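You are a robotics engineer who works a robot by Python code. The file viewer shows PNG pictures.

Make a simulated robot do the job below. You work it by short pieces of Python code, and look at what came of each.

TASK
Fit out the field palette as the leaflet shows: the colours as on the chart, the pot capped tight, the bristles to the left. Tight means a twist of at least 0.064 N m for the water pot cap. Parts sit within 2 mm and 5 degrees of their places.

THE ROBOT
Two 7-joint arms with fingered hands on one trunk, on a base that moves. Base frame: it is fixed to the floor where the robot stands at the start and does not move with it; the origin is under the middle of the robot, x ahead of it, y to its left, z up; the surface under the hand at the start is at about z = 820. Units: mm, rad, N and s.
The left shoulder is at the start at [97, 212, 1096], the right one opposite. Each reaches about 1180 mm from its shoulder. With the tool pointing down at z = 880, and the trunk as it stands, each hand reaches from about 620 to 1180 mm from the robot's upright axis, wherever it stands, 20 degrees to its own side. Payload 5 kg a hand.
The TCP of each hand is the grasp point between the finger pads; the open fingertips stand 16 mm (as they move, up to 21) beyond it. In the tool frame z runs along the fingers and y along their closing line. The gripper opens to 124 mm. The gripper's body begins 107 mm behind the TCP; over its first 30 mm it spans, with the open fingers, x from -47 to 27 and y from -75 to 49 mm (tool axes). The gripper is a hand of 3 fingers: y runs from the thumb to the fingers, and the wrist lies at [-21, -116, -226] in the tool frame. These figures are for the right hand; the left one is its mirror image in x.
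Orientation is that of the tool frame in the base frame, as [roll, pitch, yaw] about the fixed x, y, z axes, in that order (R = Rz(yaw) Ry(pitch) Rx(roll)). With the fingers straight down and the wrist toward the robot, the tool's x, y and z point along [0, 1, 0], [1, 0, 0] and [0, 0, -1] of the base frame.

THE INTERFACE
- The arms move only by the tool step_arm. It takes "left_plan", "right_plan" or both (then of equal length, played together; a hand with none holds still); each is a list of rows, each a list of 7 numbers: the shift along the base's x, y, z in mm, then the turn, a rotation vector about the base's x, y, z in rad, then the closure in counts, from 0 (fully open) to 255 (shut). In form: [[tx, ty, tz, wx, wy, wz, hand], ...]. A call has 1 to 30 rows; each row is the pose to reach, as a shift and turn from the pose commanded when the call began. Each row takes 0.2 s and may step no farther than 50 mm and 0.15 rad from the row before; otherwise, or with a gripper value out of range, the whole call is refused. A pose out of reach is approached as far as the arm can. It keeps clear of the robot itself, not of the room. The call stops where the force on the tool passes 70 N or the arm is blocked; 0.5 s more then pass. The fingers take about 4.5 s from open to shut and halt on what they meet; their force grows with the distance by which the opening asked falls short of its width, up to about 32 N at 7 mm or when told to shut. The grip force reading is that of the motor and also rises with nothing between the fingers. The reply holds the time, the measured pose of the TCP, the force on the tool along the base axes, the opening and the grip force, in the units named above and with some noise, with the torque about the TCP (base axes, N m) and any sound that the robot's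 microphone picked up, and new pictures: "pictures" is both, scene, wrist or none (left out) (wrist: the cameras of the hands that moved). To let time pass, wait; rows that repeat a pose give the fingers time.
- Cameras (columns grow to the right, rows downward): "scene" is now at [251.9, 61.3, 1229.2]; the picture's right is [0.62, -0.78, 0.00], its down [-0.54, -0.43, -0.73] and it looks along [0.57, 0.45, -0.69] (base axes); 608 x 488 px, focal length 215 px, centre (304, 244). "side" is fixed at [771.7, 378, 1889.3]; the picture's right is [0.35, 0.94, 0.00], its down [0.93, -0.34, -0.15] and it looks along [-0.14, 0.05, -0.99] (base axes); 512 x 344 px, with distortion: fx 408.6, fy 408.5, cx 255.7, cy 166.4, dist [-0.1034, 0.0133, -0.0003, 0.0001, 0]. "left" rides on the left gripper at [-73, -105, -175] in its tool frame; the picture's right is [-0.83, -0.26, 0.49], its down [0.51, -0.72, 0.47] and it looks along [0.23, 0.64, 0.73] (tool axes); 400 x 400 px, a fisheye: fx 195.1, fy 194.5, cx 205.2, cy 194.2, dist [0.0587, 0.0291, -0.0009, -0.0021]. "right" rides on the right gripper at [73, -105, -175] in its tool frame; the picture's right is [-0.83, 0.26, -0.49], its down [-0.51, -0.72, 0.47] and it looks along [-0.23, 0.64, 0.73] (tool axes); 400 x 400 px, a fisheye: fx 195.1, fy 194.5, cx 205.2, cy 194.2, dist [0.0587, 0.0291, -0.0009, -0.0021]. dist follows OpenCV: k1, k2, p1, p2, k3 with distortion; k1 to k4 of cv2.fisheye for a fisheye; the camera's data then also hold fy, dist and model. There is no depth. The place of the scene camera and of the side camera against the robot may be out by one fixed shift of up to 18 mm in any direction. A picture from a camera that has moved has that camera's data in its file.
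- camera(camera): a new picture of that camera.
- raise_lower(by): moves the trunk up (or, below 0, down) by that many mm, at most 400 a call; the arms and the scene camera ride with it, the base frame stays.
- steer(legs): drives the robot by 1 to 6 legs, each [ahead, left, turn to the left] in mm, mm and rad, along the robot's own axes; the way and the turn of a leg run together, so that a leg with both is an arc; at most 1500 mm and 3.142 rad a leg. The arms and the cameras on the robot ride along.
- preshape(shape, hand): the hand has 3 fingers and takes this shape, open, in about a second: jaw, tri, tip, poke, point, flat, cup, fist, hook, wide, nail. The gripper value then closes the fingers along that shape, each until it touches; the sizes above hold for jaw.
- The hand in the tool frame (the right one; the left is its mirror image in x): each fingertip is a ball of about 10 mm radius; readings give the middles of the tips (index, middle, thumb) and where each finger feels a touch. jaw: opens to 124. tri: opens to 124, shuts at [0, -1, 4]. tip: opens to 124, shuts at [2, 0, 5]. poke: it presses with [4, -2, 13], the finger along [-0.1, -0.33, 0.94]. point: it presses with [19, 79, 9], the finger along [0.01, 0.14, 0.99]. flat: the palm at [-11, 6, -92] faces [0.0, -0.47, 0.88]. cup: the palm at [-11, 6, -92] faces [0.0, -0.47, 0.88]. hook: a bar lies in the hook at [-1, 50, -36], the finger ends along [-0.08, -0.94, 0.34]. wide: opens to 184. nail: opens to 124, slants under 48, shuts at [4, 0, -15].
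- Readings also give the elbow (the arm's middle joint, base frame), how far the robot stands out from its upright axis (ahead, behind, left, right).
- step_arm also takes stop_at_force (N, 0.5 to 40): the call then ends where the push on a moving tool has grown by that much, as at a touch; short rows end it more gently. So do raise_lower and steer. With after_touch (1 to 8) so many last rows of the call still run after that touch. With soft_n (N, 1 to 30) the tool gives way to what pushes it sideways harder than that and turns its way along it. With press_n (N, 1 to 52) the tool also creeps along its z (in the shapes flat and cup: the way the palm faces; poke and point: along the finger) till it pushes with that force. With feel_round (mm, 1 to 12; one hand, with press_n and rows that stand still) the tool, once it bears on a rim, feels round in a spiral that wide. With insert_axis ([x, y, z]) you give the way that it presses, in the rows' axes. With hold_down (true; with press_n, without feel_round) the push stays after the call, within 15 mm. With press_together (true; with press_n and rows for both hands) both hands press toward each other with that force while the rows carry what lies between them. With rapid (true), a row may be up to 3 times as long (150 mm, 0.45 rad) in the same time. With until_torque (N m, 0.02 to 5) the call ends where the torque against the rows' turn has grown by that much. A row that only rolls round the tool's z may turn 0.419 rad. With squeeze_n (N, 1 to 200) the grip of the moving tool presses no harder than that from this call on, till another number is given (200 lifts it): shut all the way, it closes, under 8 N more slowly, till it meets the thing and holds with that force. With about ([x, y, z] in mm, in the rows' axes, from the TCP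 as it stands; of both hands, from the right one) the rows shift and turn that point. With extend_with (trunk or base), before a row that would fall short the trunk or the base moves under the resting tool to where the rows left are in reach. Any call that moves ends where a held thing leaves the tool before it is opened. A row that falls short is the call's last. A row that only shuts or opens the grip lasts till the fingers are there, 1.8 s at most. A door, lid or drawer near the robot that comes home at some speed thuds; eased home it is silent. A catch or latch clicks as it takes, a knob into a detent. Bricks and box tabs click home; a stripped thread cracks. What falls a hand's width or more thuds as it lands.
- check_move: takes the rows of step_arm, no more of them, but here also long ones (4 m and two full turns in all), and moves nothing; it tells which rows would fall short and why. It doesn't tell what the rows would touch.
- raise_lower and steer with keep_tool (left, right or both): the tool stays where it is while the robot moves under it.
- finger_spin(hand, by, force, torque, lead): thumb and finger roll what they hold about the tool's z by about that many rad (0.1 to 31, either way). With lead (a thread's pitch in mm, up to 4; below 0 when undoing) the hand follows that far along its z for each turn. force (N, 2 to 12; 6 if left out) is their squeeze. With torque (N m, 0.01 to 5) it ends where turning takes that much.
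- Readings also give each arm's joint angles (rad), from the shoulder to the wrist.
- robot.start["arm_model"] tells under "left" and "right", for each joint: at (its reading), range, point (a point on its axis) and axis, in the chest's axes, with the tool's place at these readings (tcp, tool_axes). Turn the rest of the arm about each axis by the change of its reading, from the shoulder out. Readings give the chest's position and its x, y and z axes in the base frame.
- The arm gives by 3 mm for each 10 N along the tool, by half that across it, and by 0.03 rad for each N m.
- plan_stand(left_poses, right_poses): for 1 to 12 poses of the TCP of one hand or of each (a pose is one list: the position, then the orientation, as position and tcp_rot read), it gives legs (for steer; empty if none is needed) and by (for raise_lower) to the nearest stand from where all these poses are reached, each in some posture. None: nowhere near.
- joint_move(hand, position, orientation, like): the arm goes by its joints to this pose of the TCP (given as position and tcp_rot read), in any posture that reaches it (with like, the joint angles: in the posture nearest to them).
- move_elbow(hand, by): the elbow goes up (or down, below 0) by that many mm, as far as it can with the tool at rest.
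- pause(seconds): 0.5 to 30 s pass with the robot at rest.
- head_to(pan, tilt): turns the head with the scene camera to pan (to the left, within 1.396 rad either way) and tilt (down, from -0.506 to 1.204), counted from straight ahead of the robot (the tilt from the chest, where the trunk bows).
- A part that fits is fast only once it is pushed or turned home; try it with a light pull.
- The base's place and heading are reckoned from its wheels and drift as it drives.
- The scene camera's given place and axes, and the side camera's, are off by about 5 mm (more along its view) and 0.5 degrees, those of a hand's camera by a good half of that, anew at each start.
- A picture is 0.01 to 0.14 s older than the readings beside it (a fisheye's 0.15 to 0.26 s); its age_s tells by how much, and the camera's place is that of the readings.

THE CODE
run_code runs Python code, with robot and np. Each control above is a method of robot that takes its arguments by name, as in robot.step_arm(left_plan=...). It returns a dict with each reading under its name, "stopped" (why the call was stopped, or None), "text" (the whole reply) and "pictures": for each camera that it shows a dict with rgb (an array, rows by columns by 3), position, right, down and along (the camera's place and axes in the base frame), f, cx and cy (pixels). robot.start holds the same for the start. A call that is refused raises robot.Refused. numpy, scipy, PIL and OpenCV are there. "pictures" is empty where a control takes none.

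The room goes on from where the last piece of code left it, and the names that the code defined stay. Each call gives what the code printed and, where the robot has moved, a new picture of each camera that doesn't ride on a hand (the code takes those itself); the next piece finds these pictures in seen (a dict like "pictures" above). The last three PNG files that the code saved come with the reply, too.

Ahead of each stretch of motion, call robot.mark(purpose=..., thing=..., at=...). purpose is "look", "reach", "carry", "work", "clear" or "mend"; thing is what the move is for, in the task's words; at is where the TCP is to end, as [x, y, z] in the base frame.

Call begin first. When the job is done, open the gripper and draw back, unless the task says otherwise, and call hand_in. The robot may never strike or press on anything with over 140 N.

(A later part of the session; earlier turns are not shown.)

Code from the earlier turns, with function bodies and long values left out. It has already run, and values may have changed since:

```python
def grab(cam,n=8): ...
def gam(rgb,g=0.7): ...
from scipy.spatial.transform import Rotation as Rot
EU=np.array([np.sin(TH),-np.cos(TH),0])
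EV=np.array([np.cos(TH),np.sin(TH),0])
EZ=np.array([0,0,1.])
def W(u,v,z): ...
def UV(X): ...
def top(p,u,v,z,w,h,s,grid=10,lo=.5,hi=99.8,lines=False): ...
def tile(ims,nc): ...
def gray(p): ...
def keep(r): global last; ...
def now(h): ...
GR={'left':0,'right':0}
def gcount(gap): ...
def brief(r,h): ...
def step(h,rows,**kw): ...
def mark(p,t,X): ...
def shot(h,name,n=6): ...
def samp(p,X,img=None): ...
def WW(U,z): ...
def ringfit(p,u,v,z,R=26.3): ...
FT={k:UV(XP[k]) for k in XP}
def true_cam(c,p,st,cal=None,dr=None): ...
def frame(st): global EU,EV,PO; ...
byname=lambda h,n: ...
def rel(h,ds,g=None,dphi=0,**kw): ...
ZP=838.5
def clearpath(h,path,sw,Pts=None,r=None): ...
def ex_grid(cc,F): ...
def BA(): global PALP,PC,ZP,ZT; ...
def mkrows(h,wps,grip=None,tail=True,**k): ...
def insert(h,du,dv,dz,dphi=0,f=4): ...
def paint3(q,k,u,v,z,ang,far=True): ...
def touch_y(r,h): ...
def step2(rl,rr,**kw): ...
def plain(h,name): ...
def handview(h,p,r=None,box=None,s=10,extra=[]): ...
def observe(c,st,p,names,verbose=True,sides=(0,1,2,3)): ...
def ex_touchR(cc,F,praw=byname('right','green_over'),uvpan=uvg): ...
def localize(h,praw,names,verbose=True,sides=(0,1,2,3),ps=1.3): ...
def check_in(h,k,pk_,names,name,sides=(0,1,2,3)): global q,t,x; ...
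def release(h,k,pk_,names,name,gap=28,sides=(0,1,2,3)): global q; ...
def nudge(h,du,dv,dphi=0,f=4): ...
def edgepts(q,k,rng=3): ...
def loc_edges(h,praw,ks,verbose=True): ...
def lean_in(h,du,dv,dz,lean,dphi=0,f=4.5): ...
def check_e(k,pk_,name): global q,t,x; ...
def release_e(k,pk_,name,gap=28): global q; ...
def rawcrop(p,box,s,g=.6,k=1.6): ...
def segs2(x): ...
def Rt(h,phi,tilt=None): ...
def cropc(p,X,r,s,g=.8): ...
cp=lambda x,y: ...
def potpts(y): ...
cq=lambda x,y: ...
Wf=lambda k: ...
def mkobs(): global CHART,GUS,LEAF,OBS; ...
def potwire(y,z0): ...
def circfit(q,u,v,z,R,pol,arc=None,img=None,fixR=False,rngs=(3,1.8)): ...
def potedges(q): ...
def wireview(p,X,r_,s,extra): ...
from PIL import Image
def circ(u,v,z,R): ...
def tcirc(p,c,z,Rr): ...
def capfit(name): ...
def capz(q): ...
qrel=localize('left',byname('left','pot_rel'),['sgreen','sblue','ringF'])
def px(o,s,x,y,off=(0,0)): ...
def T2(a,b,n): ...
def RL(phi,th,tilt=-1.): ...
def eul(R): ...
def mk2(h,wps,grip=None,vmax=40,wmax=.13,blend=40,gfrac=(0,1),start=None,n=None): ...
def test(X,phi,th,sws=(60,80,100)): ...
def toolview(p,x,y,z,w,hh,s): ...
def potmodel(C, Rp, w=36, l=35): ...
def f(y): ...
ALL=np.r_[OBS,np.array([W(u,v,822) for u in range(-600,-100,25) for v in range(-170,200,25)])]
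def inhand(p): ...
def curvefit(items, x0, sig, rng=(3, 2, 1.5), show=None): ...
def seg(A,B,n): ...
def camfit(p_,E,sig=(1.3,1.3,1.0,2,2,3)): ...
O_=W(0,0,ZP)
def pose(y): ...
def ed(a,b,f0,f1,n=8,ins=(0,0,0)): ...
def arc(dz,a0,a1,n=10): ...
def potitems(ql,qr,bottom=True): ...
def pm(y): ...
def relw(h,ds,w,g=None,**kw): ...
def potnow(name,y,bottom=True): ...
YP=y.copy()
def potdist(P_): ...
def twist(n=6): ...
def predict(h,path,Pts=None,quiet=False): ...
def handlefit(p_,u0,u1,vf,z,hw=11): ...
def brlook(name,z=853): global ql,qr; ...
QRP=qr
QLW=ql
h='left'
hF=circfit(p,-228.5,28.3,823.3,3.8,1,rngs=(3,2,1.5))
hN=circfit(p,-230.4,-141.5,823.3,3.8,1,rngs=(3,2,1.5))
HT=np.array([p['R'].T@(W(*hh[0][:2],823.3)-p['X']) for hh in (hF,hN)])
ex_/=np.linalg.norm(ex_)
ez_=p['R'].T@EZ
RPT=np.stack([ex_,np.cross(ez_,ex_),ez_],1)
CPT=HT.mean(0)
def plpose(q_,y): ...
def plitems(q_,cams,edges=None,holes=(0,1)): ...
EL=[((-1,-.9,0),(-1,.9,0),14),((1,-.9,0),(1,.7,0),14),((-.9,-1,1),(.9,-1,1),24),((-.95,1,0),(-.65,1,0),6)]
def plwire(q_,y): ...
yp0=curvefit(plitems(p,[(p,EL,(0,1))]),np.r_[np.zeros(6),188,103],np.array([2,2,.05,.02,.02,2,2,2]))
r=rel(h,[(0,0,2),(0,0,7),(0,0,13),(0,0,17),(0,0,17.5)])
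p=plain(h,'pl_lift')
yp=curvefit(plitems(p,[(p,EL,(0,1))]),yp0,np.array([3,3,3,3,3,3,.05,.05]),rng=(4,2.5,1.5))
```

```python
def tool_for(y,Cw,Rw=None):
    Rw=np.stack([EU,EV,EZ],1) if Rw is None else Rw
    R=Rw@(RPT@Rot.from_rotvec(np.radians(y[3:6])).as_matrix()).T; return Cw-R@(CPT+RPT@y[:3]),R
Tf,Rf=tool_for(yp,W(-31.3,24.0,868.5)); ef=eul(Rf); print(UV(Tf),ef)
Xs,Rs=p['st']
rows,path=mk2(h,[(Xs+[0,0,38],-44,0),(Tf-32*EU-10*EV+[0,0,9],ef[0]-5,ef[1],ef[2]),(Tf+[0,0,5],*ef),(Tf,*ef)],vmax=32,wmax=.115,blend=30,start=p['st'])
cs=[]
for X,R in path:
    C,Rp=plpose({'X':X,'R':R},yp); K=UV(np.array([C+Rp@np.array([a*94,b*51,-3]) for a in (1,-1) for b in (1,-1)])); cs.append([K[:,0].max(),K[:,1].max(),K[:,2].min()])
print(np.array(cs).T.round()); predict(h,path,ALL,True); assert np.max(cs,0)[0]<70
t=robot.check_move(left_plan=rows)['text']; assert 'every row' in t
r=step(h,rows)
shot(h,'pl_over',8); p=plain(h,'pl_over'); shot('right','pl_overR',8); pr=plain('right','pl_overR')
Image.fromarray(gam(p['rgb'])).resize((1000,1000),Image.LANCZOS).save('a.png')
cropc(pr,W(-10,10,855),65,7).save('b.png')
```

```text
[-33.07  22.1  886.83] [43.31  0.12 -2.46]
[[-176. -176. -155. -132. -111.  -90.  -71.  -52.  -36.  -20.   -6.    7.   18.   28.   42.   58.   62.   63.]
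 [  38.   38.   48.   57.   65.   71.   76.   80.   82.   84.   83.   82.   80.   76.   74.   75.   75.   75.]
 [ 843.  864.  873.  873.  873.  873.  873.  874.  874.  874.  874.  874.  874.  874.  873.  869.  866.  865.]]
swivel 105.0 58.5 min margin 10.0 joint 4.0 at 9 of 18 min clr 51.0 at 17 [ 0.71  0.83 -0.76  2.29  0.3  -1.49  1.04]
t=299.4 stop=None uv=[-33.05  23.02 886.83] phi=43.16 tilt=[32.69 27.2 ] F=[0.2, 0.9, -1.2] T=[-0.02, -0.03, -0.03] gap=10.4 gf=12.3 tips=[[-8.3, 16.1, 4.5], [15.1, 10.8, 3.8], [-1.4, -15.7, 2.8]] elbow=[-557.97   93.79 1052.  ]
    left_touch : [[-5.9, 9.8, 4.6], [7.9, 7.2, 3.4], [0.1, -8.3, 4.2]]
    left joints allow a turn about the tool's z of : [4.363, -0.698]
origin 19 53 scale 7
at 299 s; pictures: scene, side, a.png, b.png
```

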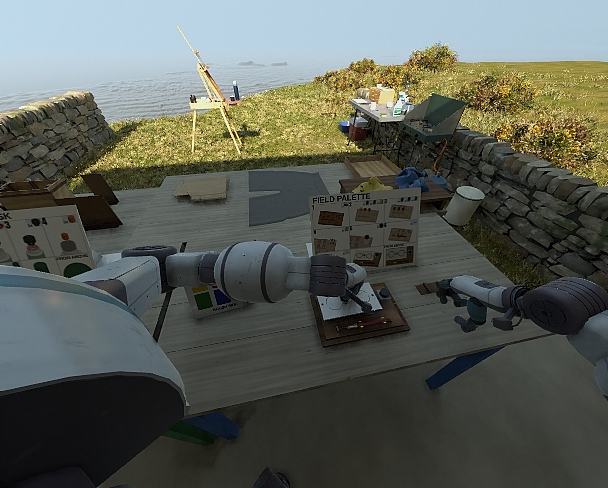

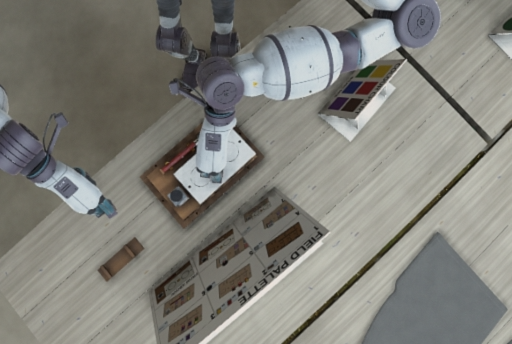

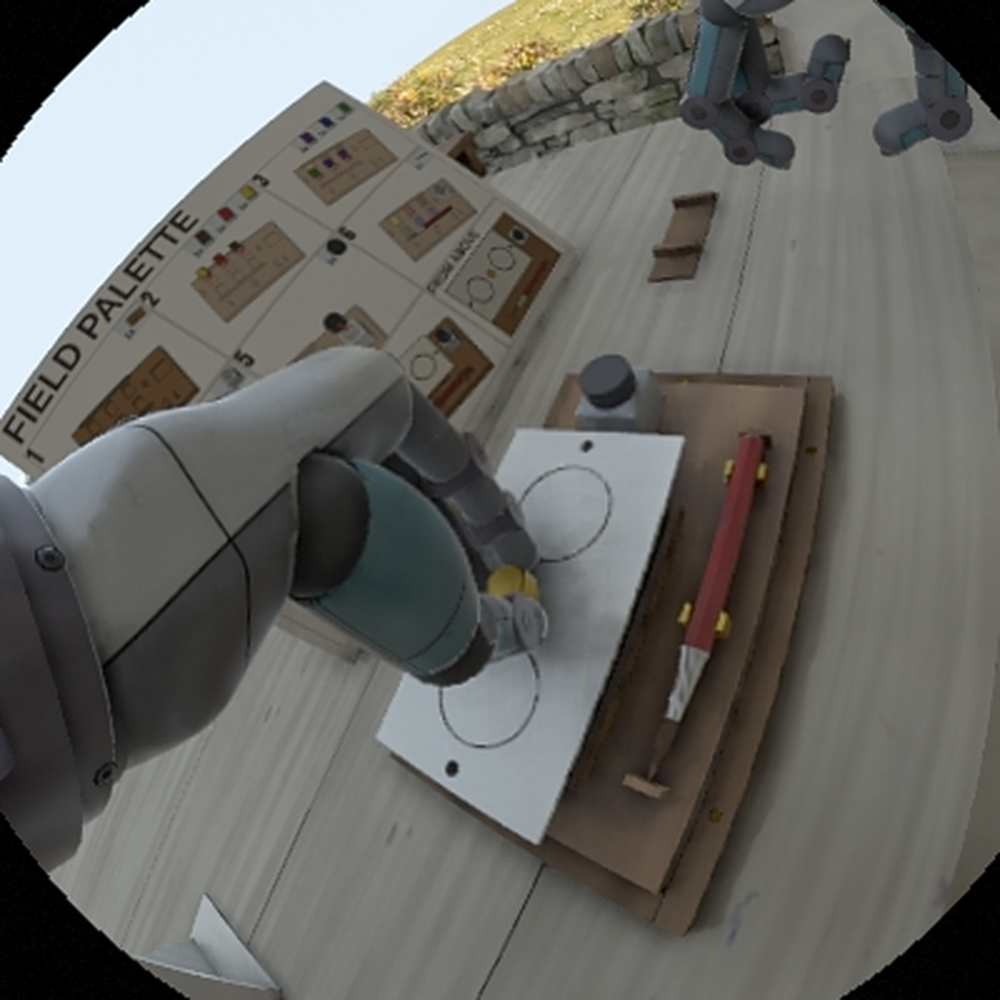

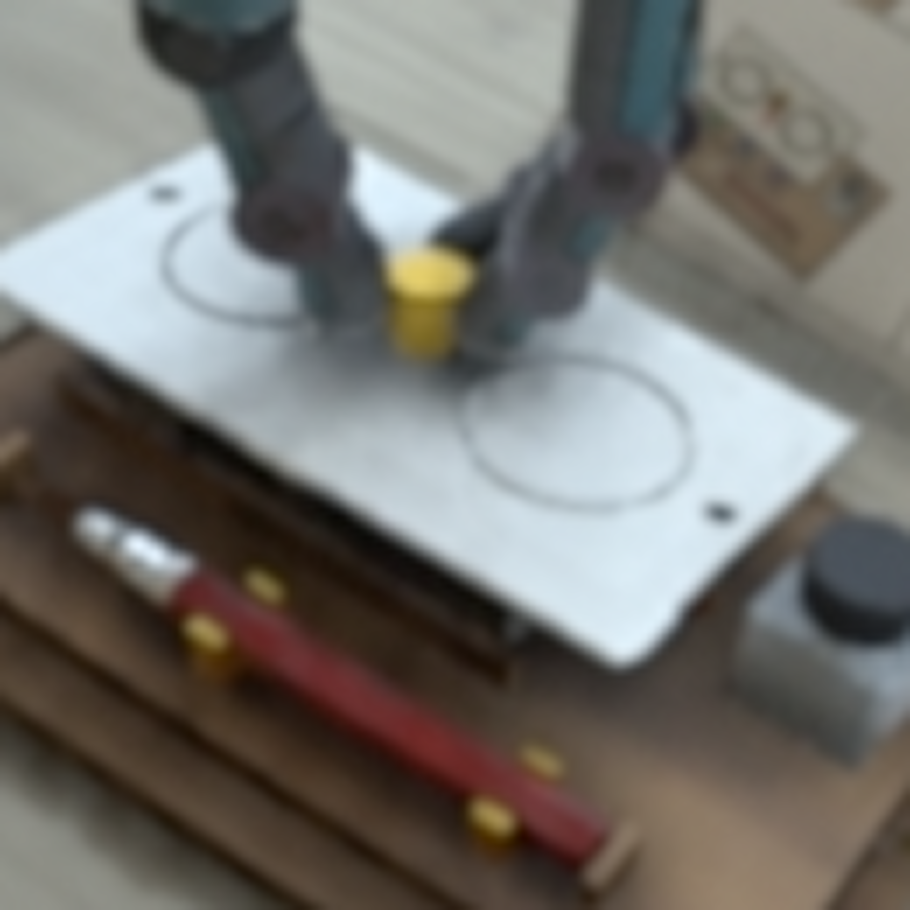

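```python
def edge_u(q_,u0,vs,sg):
    t=np.linspace(u0-4,u0+4,101); I=samp(q_,WW(np.stack(np.meshgrid(t,vs),-1),ZP)).mean(0); g=sg*np.gradient(I); w=np.clip(g-.55*g.max(),0,None); return round(w@t/w.sum(),2)
def edge_v(q_,us):
    t=np.linspace(-78,-70,101); I=samp(q_,WW(np.stack(np.meshgrid(us,t),-1),ZP)).mean(1); g=np.gradient(I); w=np.clip(g-.55*g.max(),0,None); return round(w@t/w.sum(),2)
refs={'qrel':qrel,'br_s2':localize('right',byname('right','br_s2'),['sgreen','sblue','sred','syellow'],False),'br_over':localize('right',byname('right','br_over'),['sgreen','sblue','sred','syellow'],False),'QRP':QRP,'cv4':localize('left',byname('left','cv4'),['sblue','sgreen','ringF'],False),'QLW':QLW,'now':p}
for n,q_ in refs.items():
    try: print(n,edge_u(q_,-126.5,np.arange(-68,-25,1.),1),edge_v(q_,np.arange(-115,-70,1.)),edge_v(q_,np.arange(-60,-25,1.)),edge_v(q_,np.arange(90,118,1.)),edge_u(q_,124,np.arange(-68,-25,1.),-1))
    except Exception as e: print(n,e)
def plnow(name,y0):
    p=plain('left',name)
    q_=camfit(p,[(seg((124.,-68,ZP),(124,-5,ZP),14),O_,-1),(seg((-120,-74.4,ZP),(118,-74.4,ZP),30),O_,-1),(seg((-126.4,-68,ZP),(-126.4,-32,ZP),14),O_,-1)],sig=(1.3,1.3,1,2,2,3))
    r_=dict(QRP); pr=byname('right',name+'R'); r_['rgbf']=pr['rgbf']; r_['rgb']=pr['rgb']
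    ER=[(seg((124.,-68,ZP),(124,-5,ZP),14),O_,-1),(seg((-110,-74.4,ZP),(118,-74.4,ZP),30),O_,-1)]
    r_=camfit(r_,ER,sig=(.6,.6,.5,1,1,2))
    y=curvefit(plitems(q_,[(q_,EL,(0,1)),(r_,[((1,-.9,1),(1,.9,1),8),((-.9,-1,1),(.9,-1,1),12),((.4,1,0),(.9,1,0),6)],(1,))]),y0,np.array([3,3,3,3,3,3,.05,.05]),rng=(4,2.5,1.5))
    C,R=plpose(q_,y); H=UV(np.array([C+R[:,0]*s_*85 for s_ in (-1,1)])); print('holes',H,'roll',np.degrees(R[2,1]).round(2))
    tile([top(q_,*H[0],40,40,10,grid=5),top(q_,*H[1],40,40,10,grid=5),top(r_,*H[1],40,40,10,grid=5)],3).save('a.png')
    return y,q_,r_,H
yp2,qp,rp,H=plnow('pl_over',yp)
top(qp,0,-54,848,200,44,7,grid=5,hi=99).save('b.png')
```

```text
qrel -126.63 -74.36 -74.56 -74.91 123.4
br_s2 -126.45 -74.12 -74.65 -75.91 123.88
br_over -126.61 -74.26 -74.71 -76.07 124.38
QRP -126.42 -73.85 -74.3 -75.48 123.08
cv4 -126.57 -73.65 -73.84 -75.02 122.64
QLW -127.24 -74.14 -74.07 -75.59 120.56
now -127.87 -71.35 -71.88 -73.2 122.55
res [(14, -0.03), (30, 0.01), (14, -0.01)]
x [-1.91 -1.6  -0.17 -0.38  0.37  8.43] 
sd [0.16 0.24 0.34 2.   2.04 1.58]
TCP [-32.26  21.01 887.25]
res [(14, 0.06), (30, -0.01)]
x [ 0.47 -1.31 -0.   -0.47 -0.19  4.41] 
sd [0.49 0.28 0.49 1.16 1.02 2.03]
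TCP [227.82 -93.99 913.68]
res [(14, 0.12), (14, 0.23), (14, 0.06), (14, 0.04), (24, -0.08), (6, -0.02), (14, 0.34), (8, -0.01), (12, 0.37), (6, -0.55)]
x [  0.3   -0.52   0.27  -0.83   1.13  -0.71 187.85 100.5 ] 
sd [0.15 0.2  0.26 0.28 0.22 0.15 0.05 0.05]
holes [[-115.22   20.6   868.88]
 [  54.73   24.55  868.93]] roll -0.09
at 299 s; pictures: a.png, b.png
```

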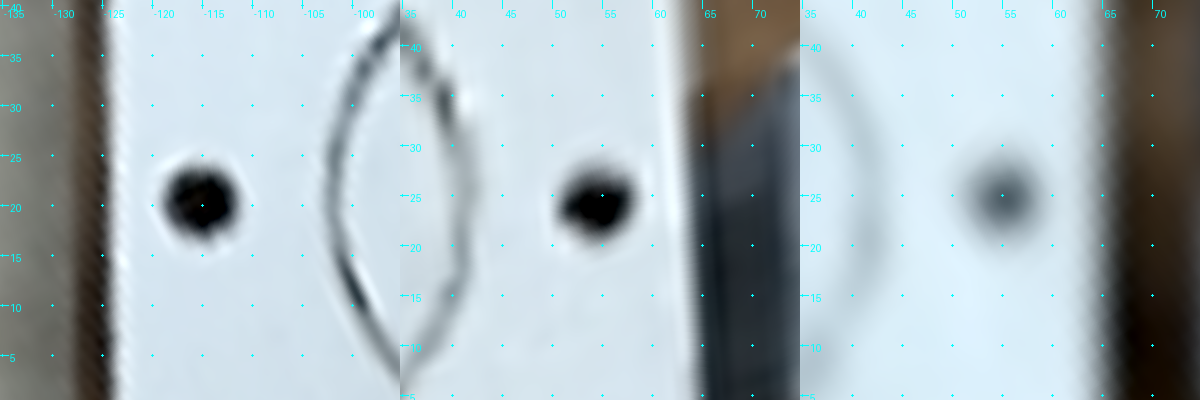

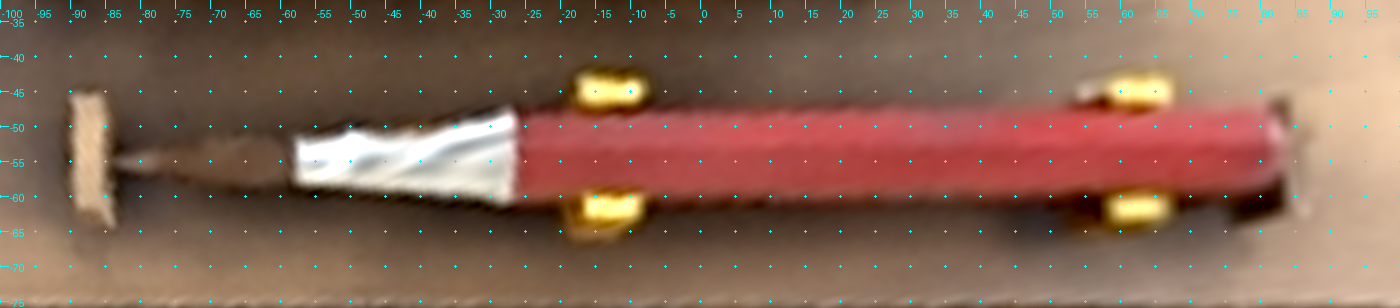

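```python
PINS=np.array([[-116.3,23.8],[53.7,23.8]])
def perr(H): return PINS.mean(0)-H[:,:2].mean(0),-np.degrees(np.arctan2(H[1,1]-H[0,1],H[1,0]-H[0,0]))
d,a=perr(H); print(d,a)
r=relw(h,[(d[0],d[1],-2.5),(d[0],d[1],-4),(d[0],d[1],-4.4)],(0,0,a),stop_at_force=3)
shot(h,'pl_2',8); shot('right','pl_2R',8)
yp2,qp,rp,H=plnow('pl_2',yp2); print(perr(H))
```

```text
[-1.06  1.23] -1.3340787896110886
t=300.2 stop=None uv=[-33.63  24.98 881.7 ] phi=41.96 tilt=[33.17 30.09] F=[0.1, 0.4, -1.5] T=[-0.02, 0.0, -0.01] gap=10.4 gf=12.5 tips=[[-8.3, 16.1, 4.5], [15.1, 10.8, 3.8], [-1.4, -15.7, 2.8]] elbow=[-559.08   97.47 1051.8 ]
    left_touch : [[-6.2, 10.4, 5.3], [7.5, 7.4, 3.8], [-0.1, -8.1, 3.8]]
    left joints allow a turn about the tool's z of : [4.363, -0.698]
res [(14, 0.05), (30, -0.02), (14, 0.01)]
x [-1.04 -1.56  1.99 -0.84  0.05  9.17] 
sd [0.16 0.25 0.37 2.24 1.98 1.57]
TCP [-32.83  23.15 883.98]
res [(14, 0.05), (30, -0.0)]
x [ 0.3  -1.29 -0.03 -0.46 -0.16  3.93] 
sd [0.45 0.28 0.49 1.15 1.01 1.9 ]
TCP [227.74 -94.14 913.64]
res [(14, 0.14), (14, 0.25), (14, 0.06), (14, 0.05), (24, -0.09), (6, -0.03), (14, 0.41), (8, -0.05), (12, 0.37), (6, -0.64)]
x [  0.26  -0.48   0.21  -0.78   1.04  -0.77 187.85 100.5 ] 
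sd [0.15 0.2  0.26 0.28 0.22 0.15 0.05 0.05]
holes [[-115.81   24.61  865.39]
 [  54.19   24.97  865.79]] roll 0.17
(array([-0.49, -0.99]), np.float64(-0.12229495856162163))
at 300 s; pictures: scene, side, a.png
```

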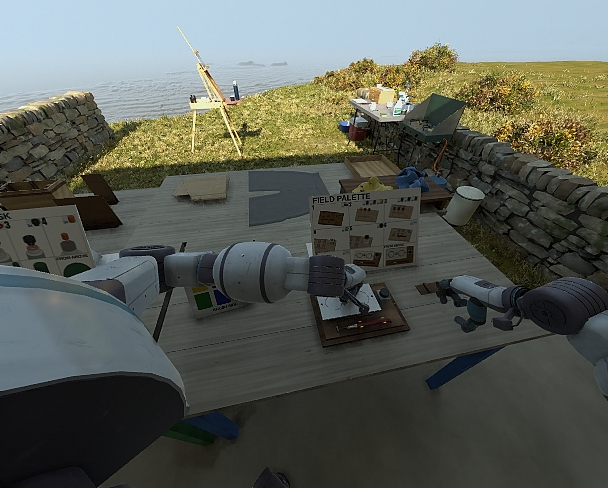

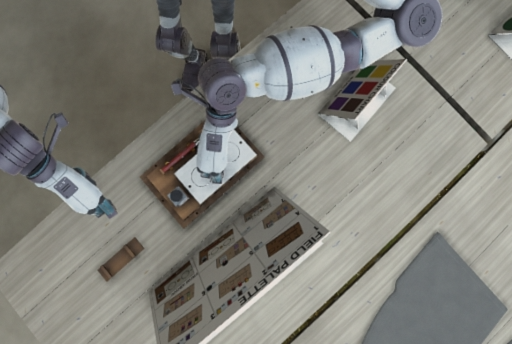

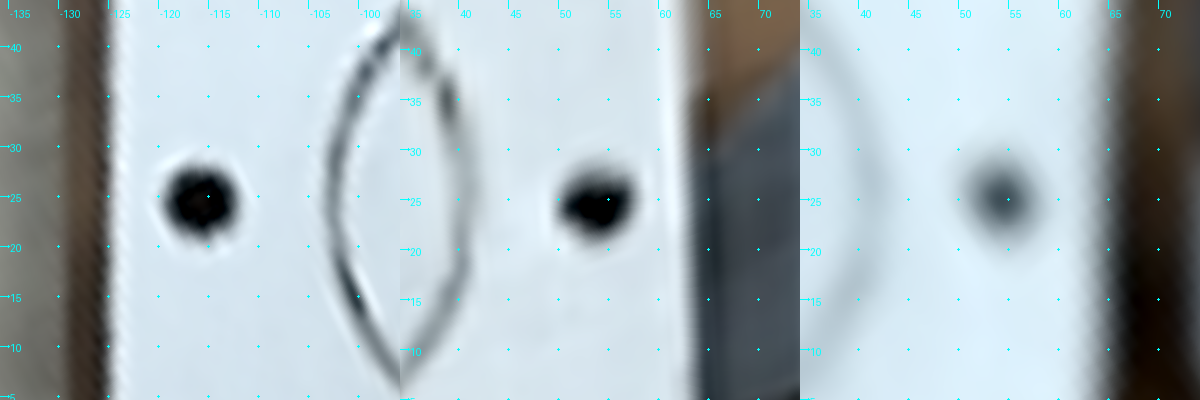

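```python
r=rel(h,[(-.3,-.6,-1.4*i) for i in range(1,13)],stop_at_force=3.5)
shot(h,'pl_3',8); shot('right','pl_3R',8)
yp2,qp,rp,H=plnow('pl_3',yp2); print(perr(H))
tile([cropc(qp,W(-31,0,852),115,4),cropc(rp,W(-10,10,855),65,7)],2).save('b.png')
```

```text
t=303.1 stop=stopped in row 12 (left hand): the force on the tool changed by as much as was asked; the commanded pose now lies on the row's line, as far along as the tool got uv=[-34.16  23.05 869.05] phi=41.95 tilt=[33.02 29.66] F=[-0.8, 0.5, 0.1] T=[-0.01, 0.0, 0.02] gap=10.3 gf=12.6 tips=[[-8.3, 16.1, 4.5], [15.1, 10.8, 3.8], [-1.4, -15.7, 2.8]] elbow=[-558.73   95.39 1049.9 ]
    left_touch : [[-5.5, 10.4, 5.5], [8.0, 7.0, 3.5], [0.0, -8.7, 4.0]]
    left joints allow a turn about the tool's z of : [4.363, -0.698]
    stopped in row 12 (left hand) : the force on the tool changed by as much as was asked; the commanded pose now lies on the row's line, as far along as the tool got
res [(14, 0.01), (30, -0.03), (14, -0.0)]
x [ 0.32 -1.28  0.44 -0.53 -0.18  8.73] 
sd [0.14 0.22 0.33 2.05 1.99 1.47]
TCP [-32.82  22.13 870.07]
res [(14, 0.05), (30, 0.0)]
x [ 0.3  -1.35 -0.03 -0.47 -0.16  4.68] 
sd [0.45 0.28 0.49 1.15 1.02 1.92]
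TCP [227.8  -94.16 913.64]
res [(14, -0.1), (14, 0.04), (14, 0.0), (14, 0.21), (24, -0.09), (6, 0.04), (14, 0.23), (8, -0.2), (12, 0.23), (6, -0.34)]
x [  0.03  -0.09   0.39  -0.66   0.96  -0.84 187.85 100.5 ] 
sd [0.16 0.19 0.27 0.27 0.23 0.15 0.05 0.05]
holes [[-116.04   24.13  851.56]
 [  53.96   24.18  852.13]] roll 0.29
(array([-0.26, -0.35]), np.float64(-0.017453774615903035))
origin 111 129 scale 4
origin 18 52 scale 7
at 303 s; pictures: scene, side, a.png, b.png
```

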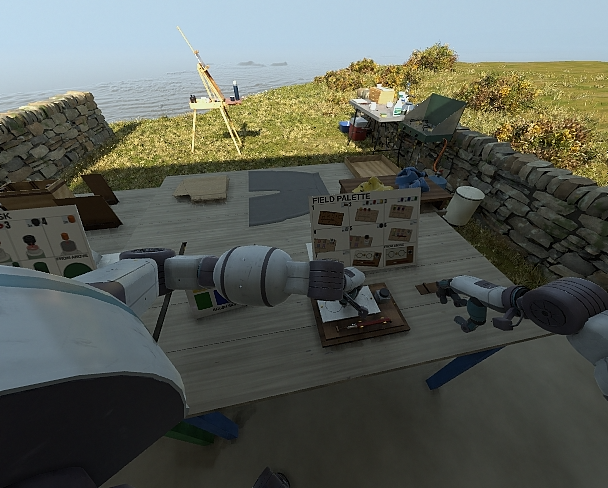

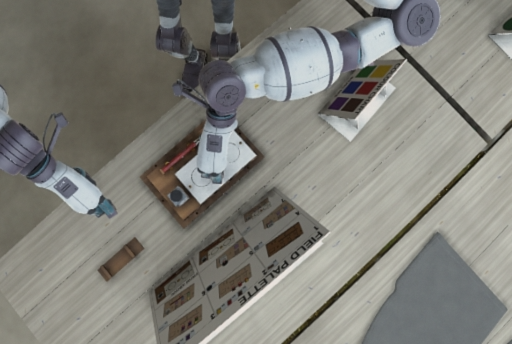

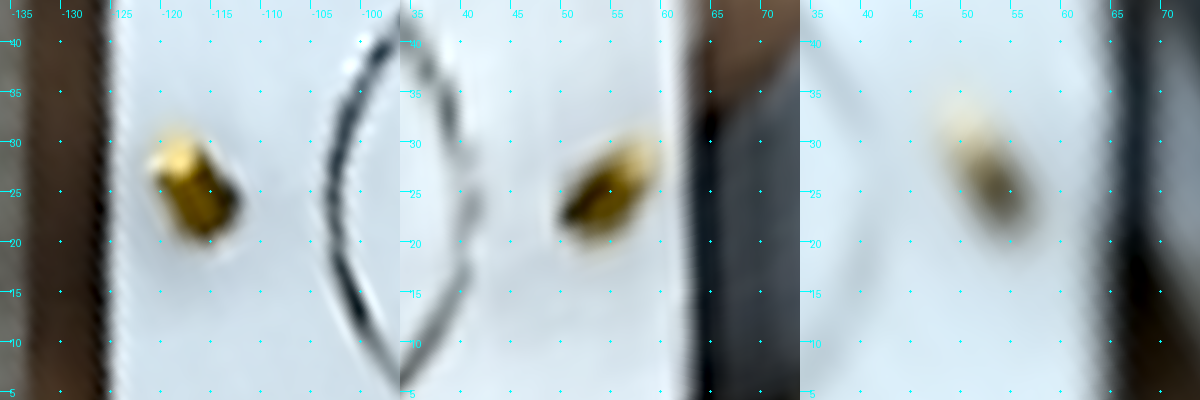

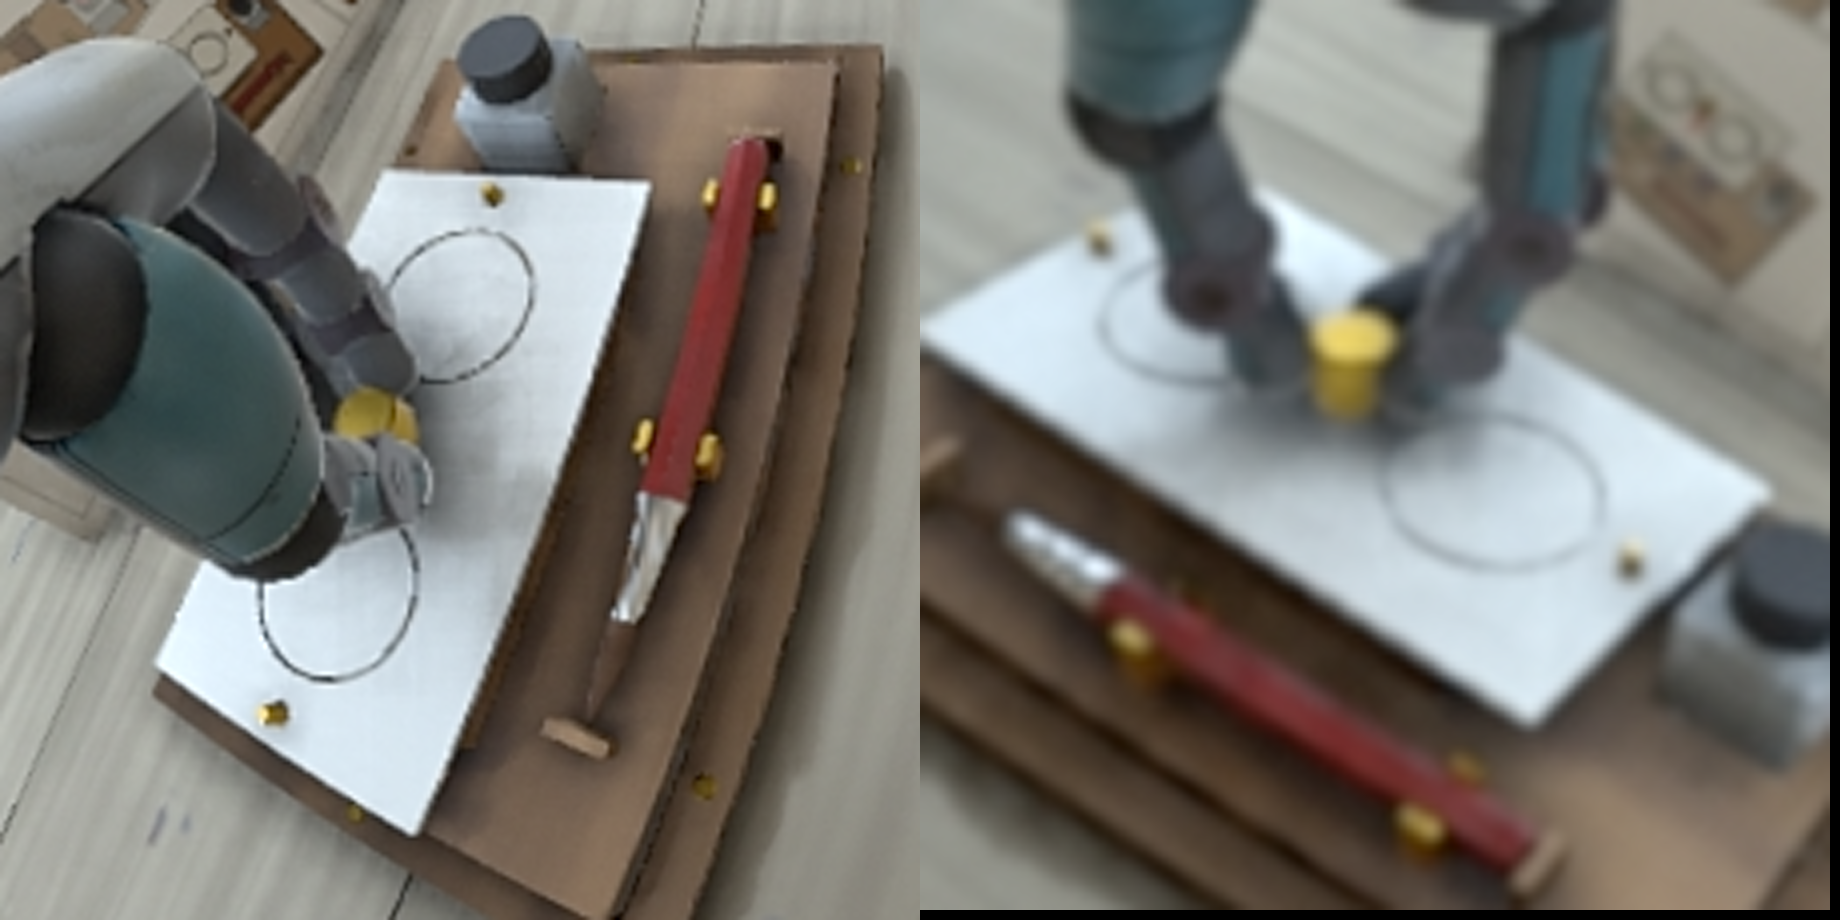

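```python
END=W(-25,30,985)
mark('clear','mixing plate',END)
Xs,Rs=now(h); g=gcount(31); GR[h]=g
rows,path=mk2(h,[(Xs+[0,0,35],42,0,-2),(END,30,0,-2)],gcount(70),gfrac=(.1,1),blend=30,vmax=24)
rows=[[0,0,0,0,0,0,g]]+rows
predict(h,path,ALL,True); o=clearpath(h,path,60); t=robot.check_move(left_plan=rows)['text']; print(t); assert 'every row' in t
r=step(h,rows)
shot(h,'fin',10); shot('right','finR',10)
p=plain(h,'fin')
qf=camfit(p,[(seg((124.,-68,ZP),(124,-5,ZP),14),O_,-1),(seg((-120,-74.4,ZP),(118,-74.4,ZP),30),O_,-1),(seg((-126.4,-68,ZP),(-126.4,-32,ZP),14),O_,-1)],sig=(1.3,1.3,1,2,2,6))
rf=dict(rp); pr=byname('right','finR'); rf['rgbf']=pr['rgbf']; rf['rgb']=pr['rgb']
y=curvefit(plitems(qp,[(qf,EL,()),(rf,[((1,-.9,1),(1,.9,1),8),((-.9,-1,1),(.9,-1,1),12),((-.9,1,0),(.9,1,0),10)],())]),yp2,np.array([3,3,3,3,3,3,.05,.05]))
C,R=plpose(qp,y); print('plate',UV(C),np.degrees(np.arctan2(R[:,0]@EV,R[:,0]@EU)),np.degrees(R[2,:2]))
it=[(rf,ed((1,1,-1),(1,1,1),.3,.85,ins=(1,0,0)),-1),(rf,ed((-1,-1,-1),(-1,-1,1),.3,.85,ins=(0,-1,0)),-1),(rf,arc(0,-110,0),-1),(rf,arc(-13.7,-100,0),1),(qf,arc(0,-180,-90),-1),(qf,arc(0,0,110),1),(qf,arc(-13.7,-180,-90),1),(qf,ed((-1,1,-1),(-1,1,1),.4,.85,5,ins=(-1,0,0)),-1),(qf,ed((1,-1,-1),(1,-1,1),.3,.85,5,ins=(0,-1,0)),-1),(rf,ed((-1,-1,1),(-1,1,1),.1,.5,6,ins=(0,0,1)),-1)]
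y=curvefit(it,np.r_[93.7,24,849.3,0,0,-1,YP[6:]],np.array([3,3,3,3,3,3,.05,.05,.05]))
sd_=grab('side',8); frame(None); ps=true_cam('side',sd_,2); gray(ps); A=top(ps,93.7,24,867,60,60,9,grid=5); frame(2)
tile([wireview(qf,W(*y[:3]),27,10,pm(y)),wireview(rf,W(*y[:3]),27,10,pm(y)),A,top(qp,93.7,24,867,60,60,9,grid=5)],2).save('b.png')
tile([Image.fromarray(gam(q_['rgb'])).resize((850,850),Image.LANCZOS) for q_ in (qf,rf)],2).save('a.png')
s0=robot.start['pictures']; 
if 'side' in s0: tile([Image.fromarray(s0['side']['rgb']).resize((768,516)),Image.fromarray(sd_['rgb']).resize((768,516))],2).save('c.png')
```

```text
swivel 66.0 67.5 min margin 17.0 joint 4.0 at 8 of 9 min clr 52.0 at 0 [ 0.97  0.97 -0.81  2.34  0.64 -1.42  0.9 ]
9 rows; min hand clr, arm clr, joint margin, elbow z: [ 106.   45.   17. 1018.] [0 4 8 0]
every row is in reach
left fingertips at the last pose, as now bent (base frame): [[603.0, 303.0, 981.0], [614.0, 325.0, 982.0], [583.0, 329.0, 982.0]]
t=306.6 stop=None uv=[-25.37  29.51 985.9 ] phi=30.19 tilt=[26.77 16.81] F=[-0.1, 0.1, -0.4] T=[-0.03, -0.02, -0.03] gap=67.7 gf=0.1 tips=[[-9.5, 44.2, 5.4], [15.3, 43.9, 4.6], [-0.2, -46.4, 3.3]] elbow=[-546.66  128.04 1099.3 ]
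    left joints allow a turn about the tool's z of : [4.014, -0.698]
res [(14, -0.01), (30, -0.02), (14, -0.02)]
x [ 0.83 -0.4  -0.26 -0.07 -0.29  9.79] 
sd [0.35 0.4  0.48 1.9  1.99 2.31]
TCP [-24.41  30.24 985.79]
res [(14, 0.03), (14, 0.12), (24, -0.07), (6, 0.03), (8, -0.18), (12, 0.12), (10, -0.08)]
x [  0.3   -0.5    1.22  -0.54   1.76  -0.66 187.84 100.51] 
sd [0.17 0.22 0.38 0.32 0.3  0.17 0.05 0.05]
plate [-30.78  23.73 852.68] 0.20558463234445928 [-0.6   0.41]
res [(8, -0.08), (7, 0.17), (8, -0.14), (10, 0.08), (10, 0.2), (10, 0.24), (10, -0.04), (5, 0.6), (3, 1.07), (6, -0.26)]
x [ 93.19  25.08 849.54   1.73  -0.44  -0.92  35.72  35.26  14.55] 
sd [0.26 0.59 0.5  1.14 0.68 0.98 0.05 0.05 0.05]
at 307 s; pictures: scene, side, b.png, a.png, c.png
```

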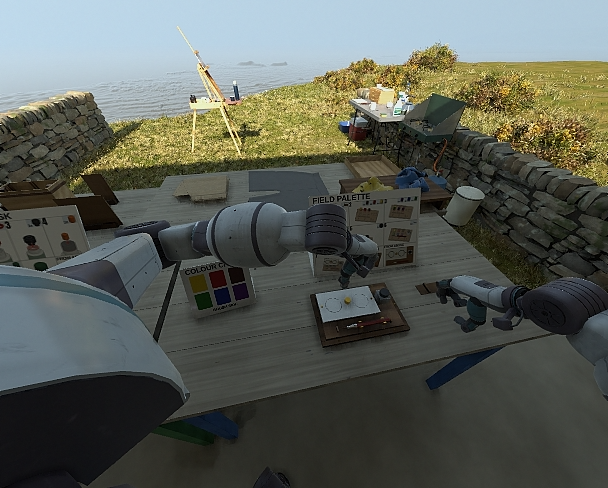

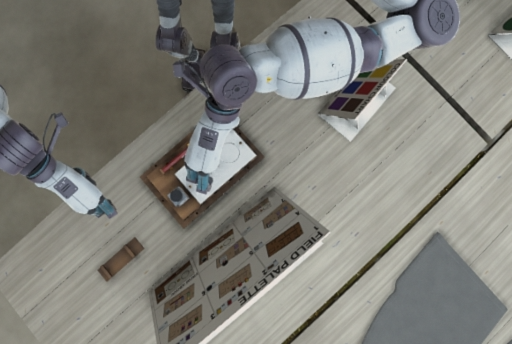

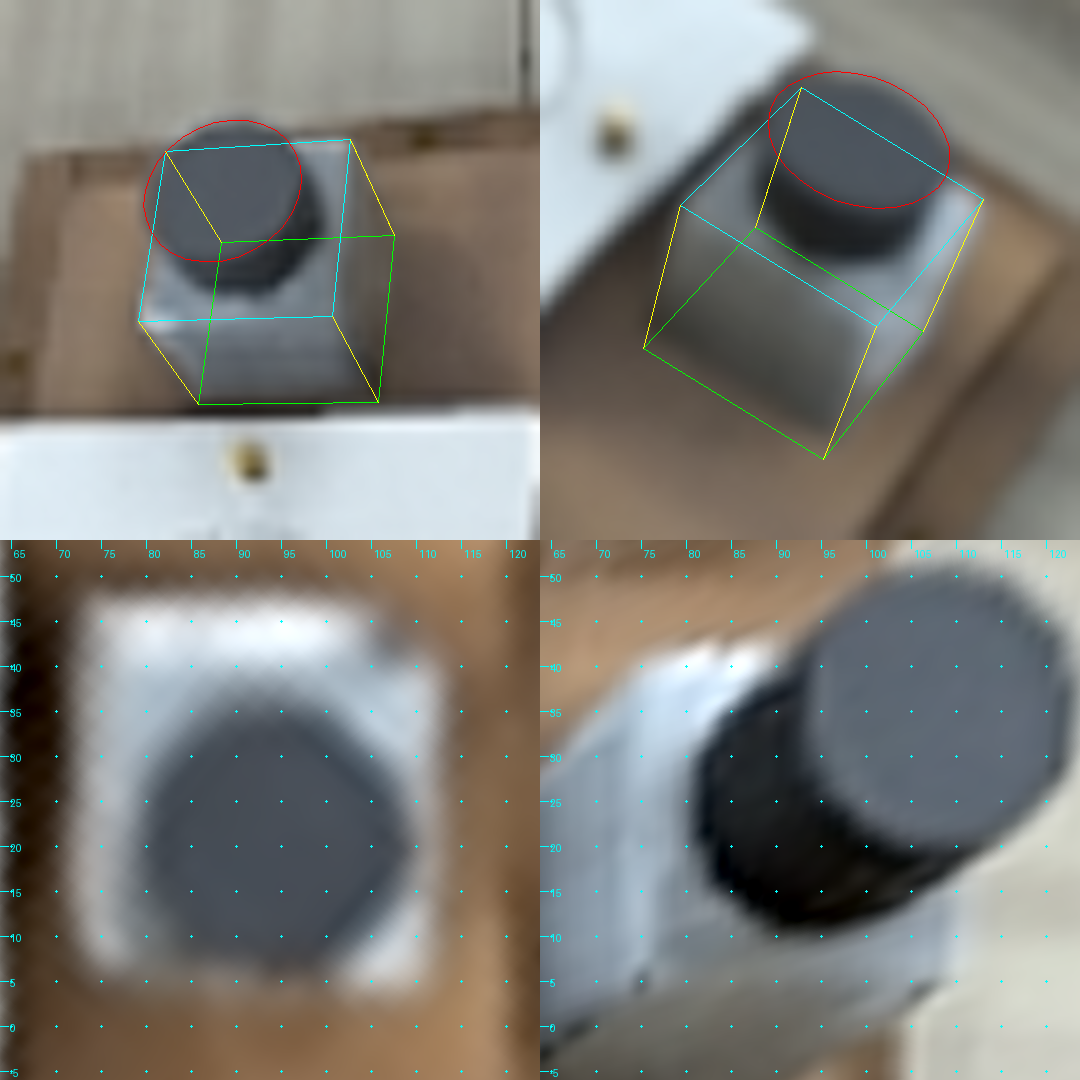

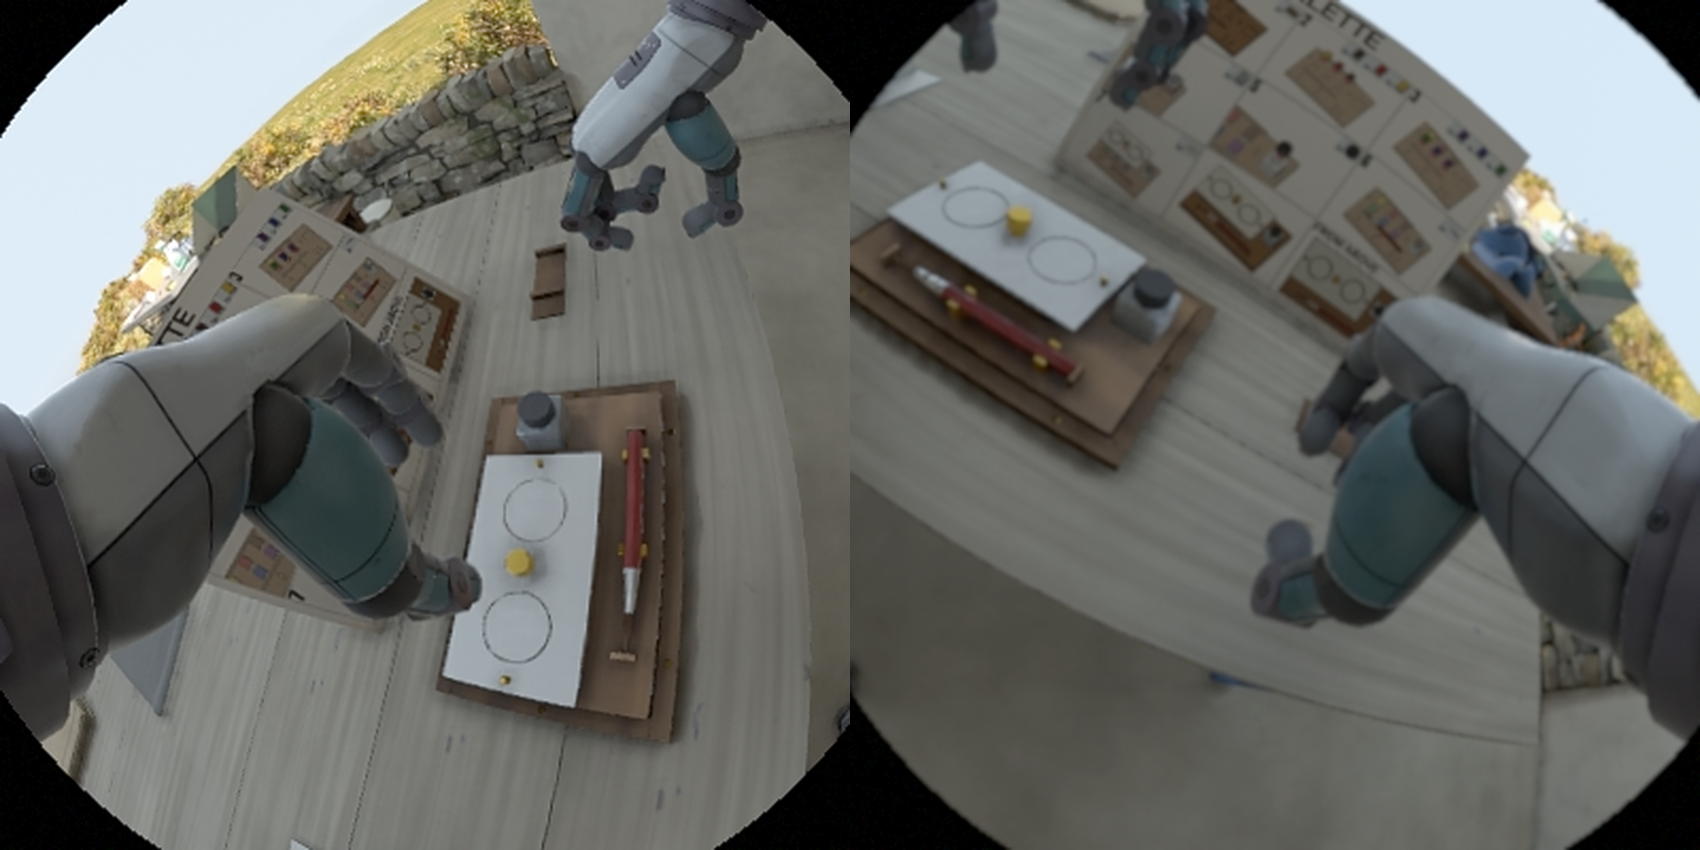

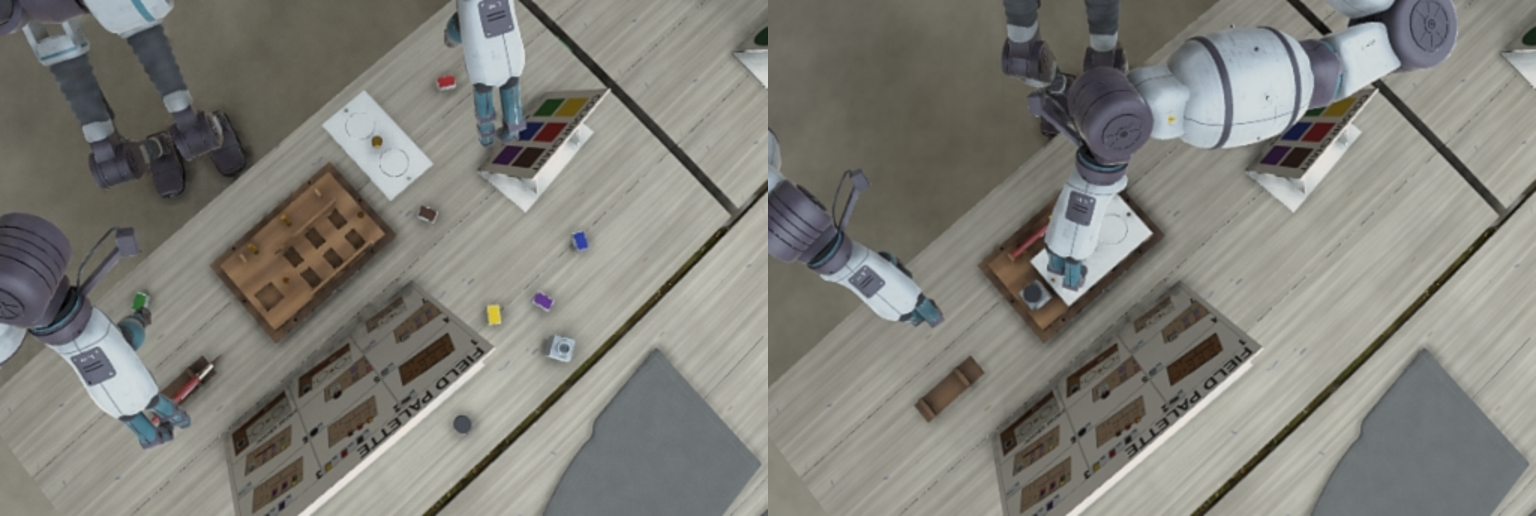

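Request:
hand_in()

```text
Handed in.
```

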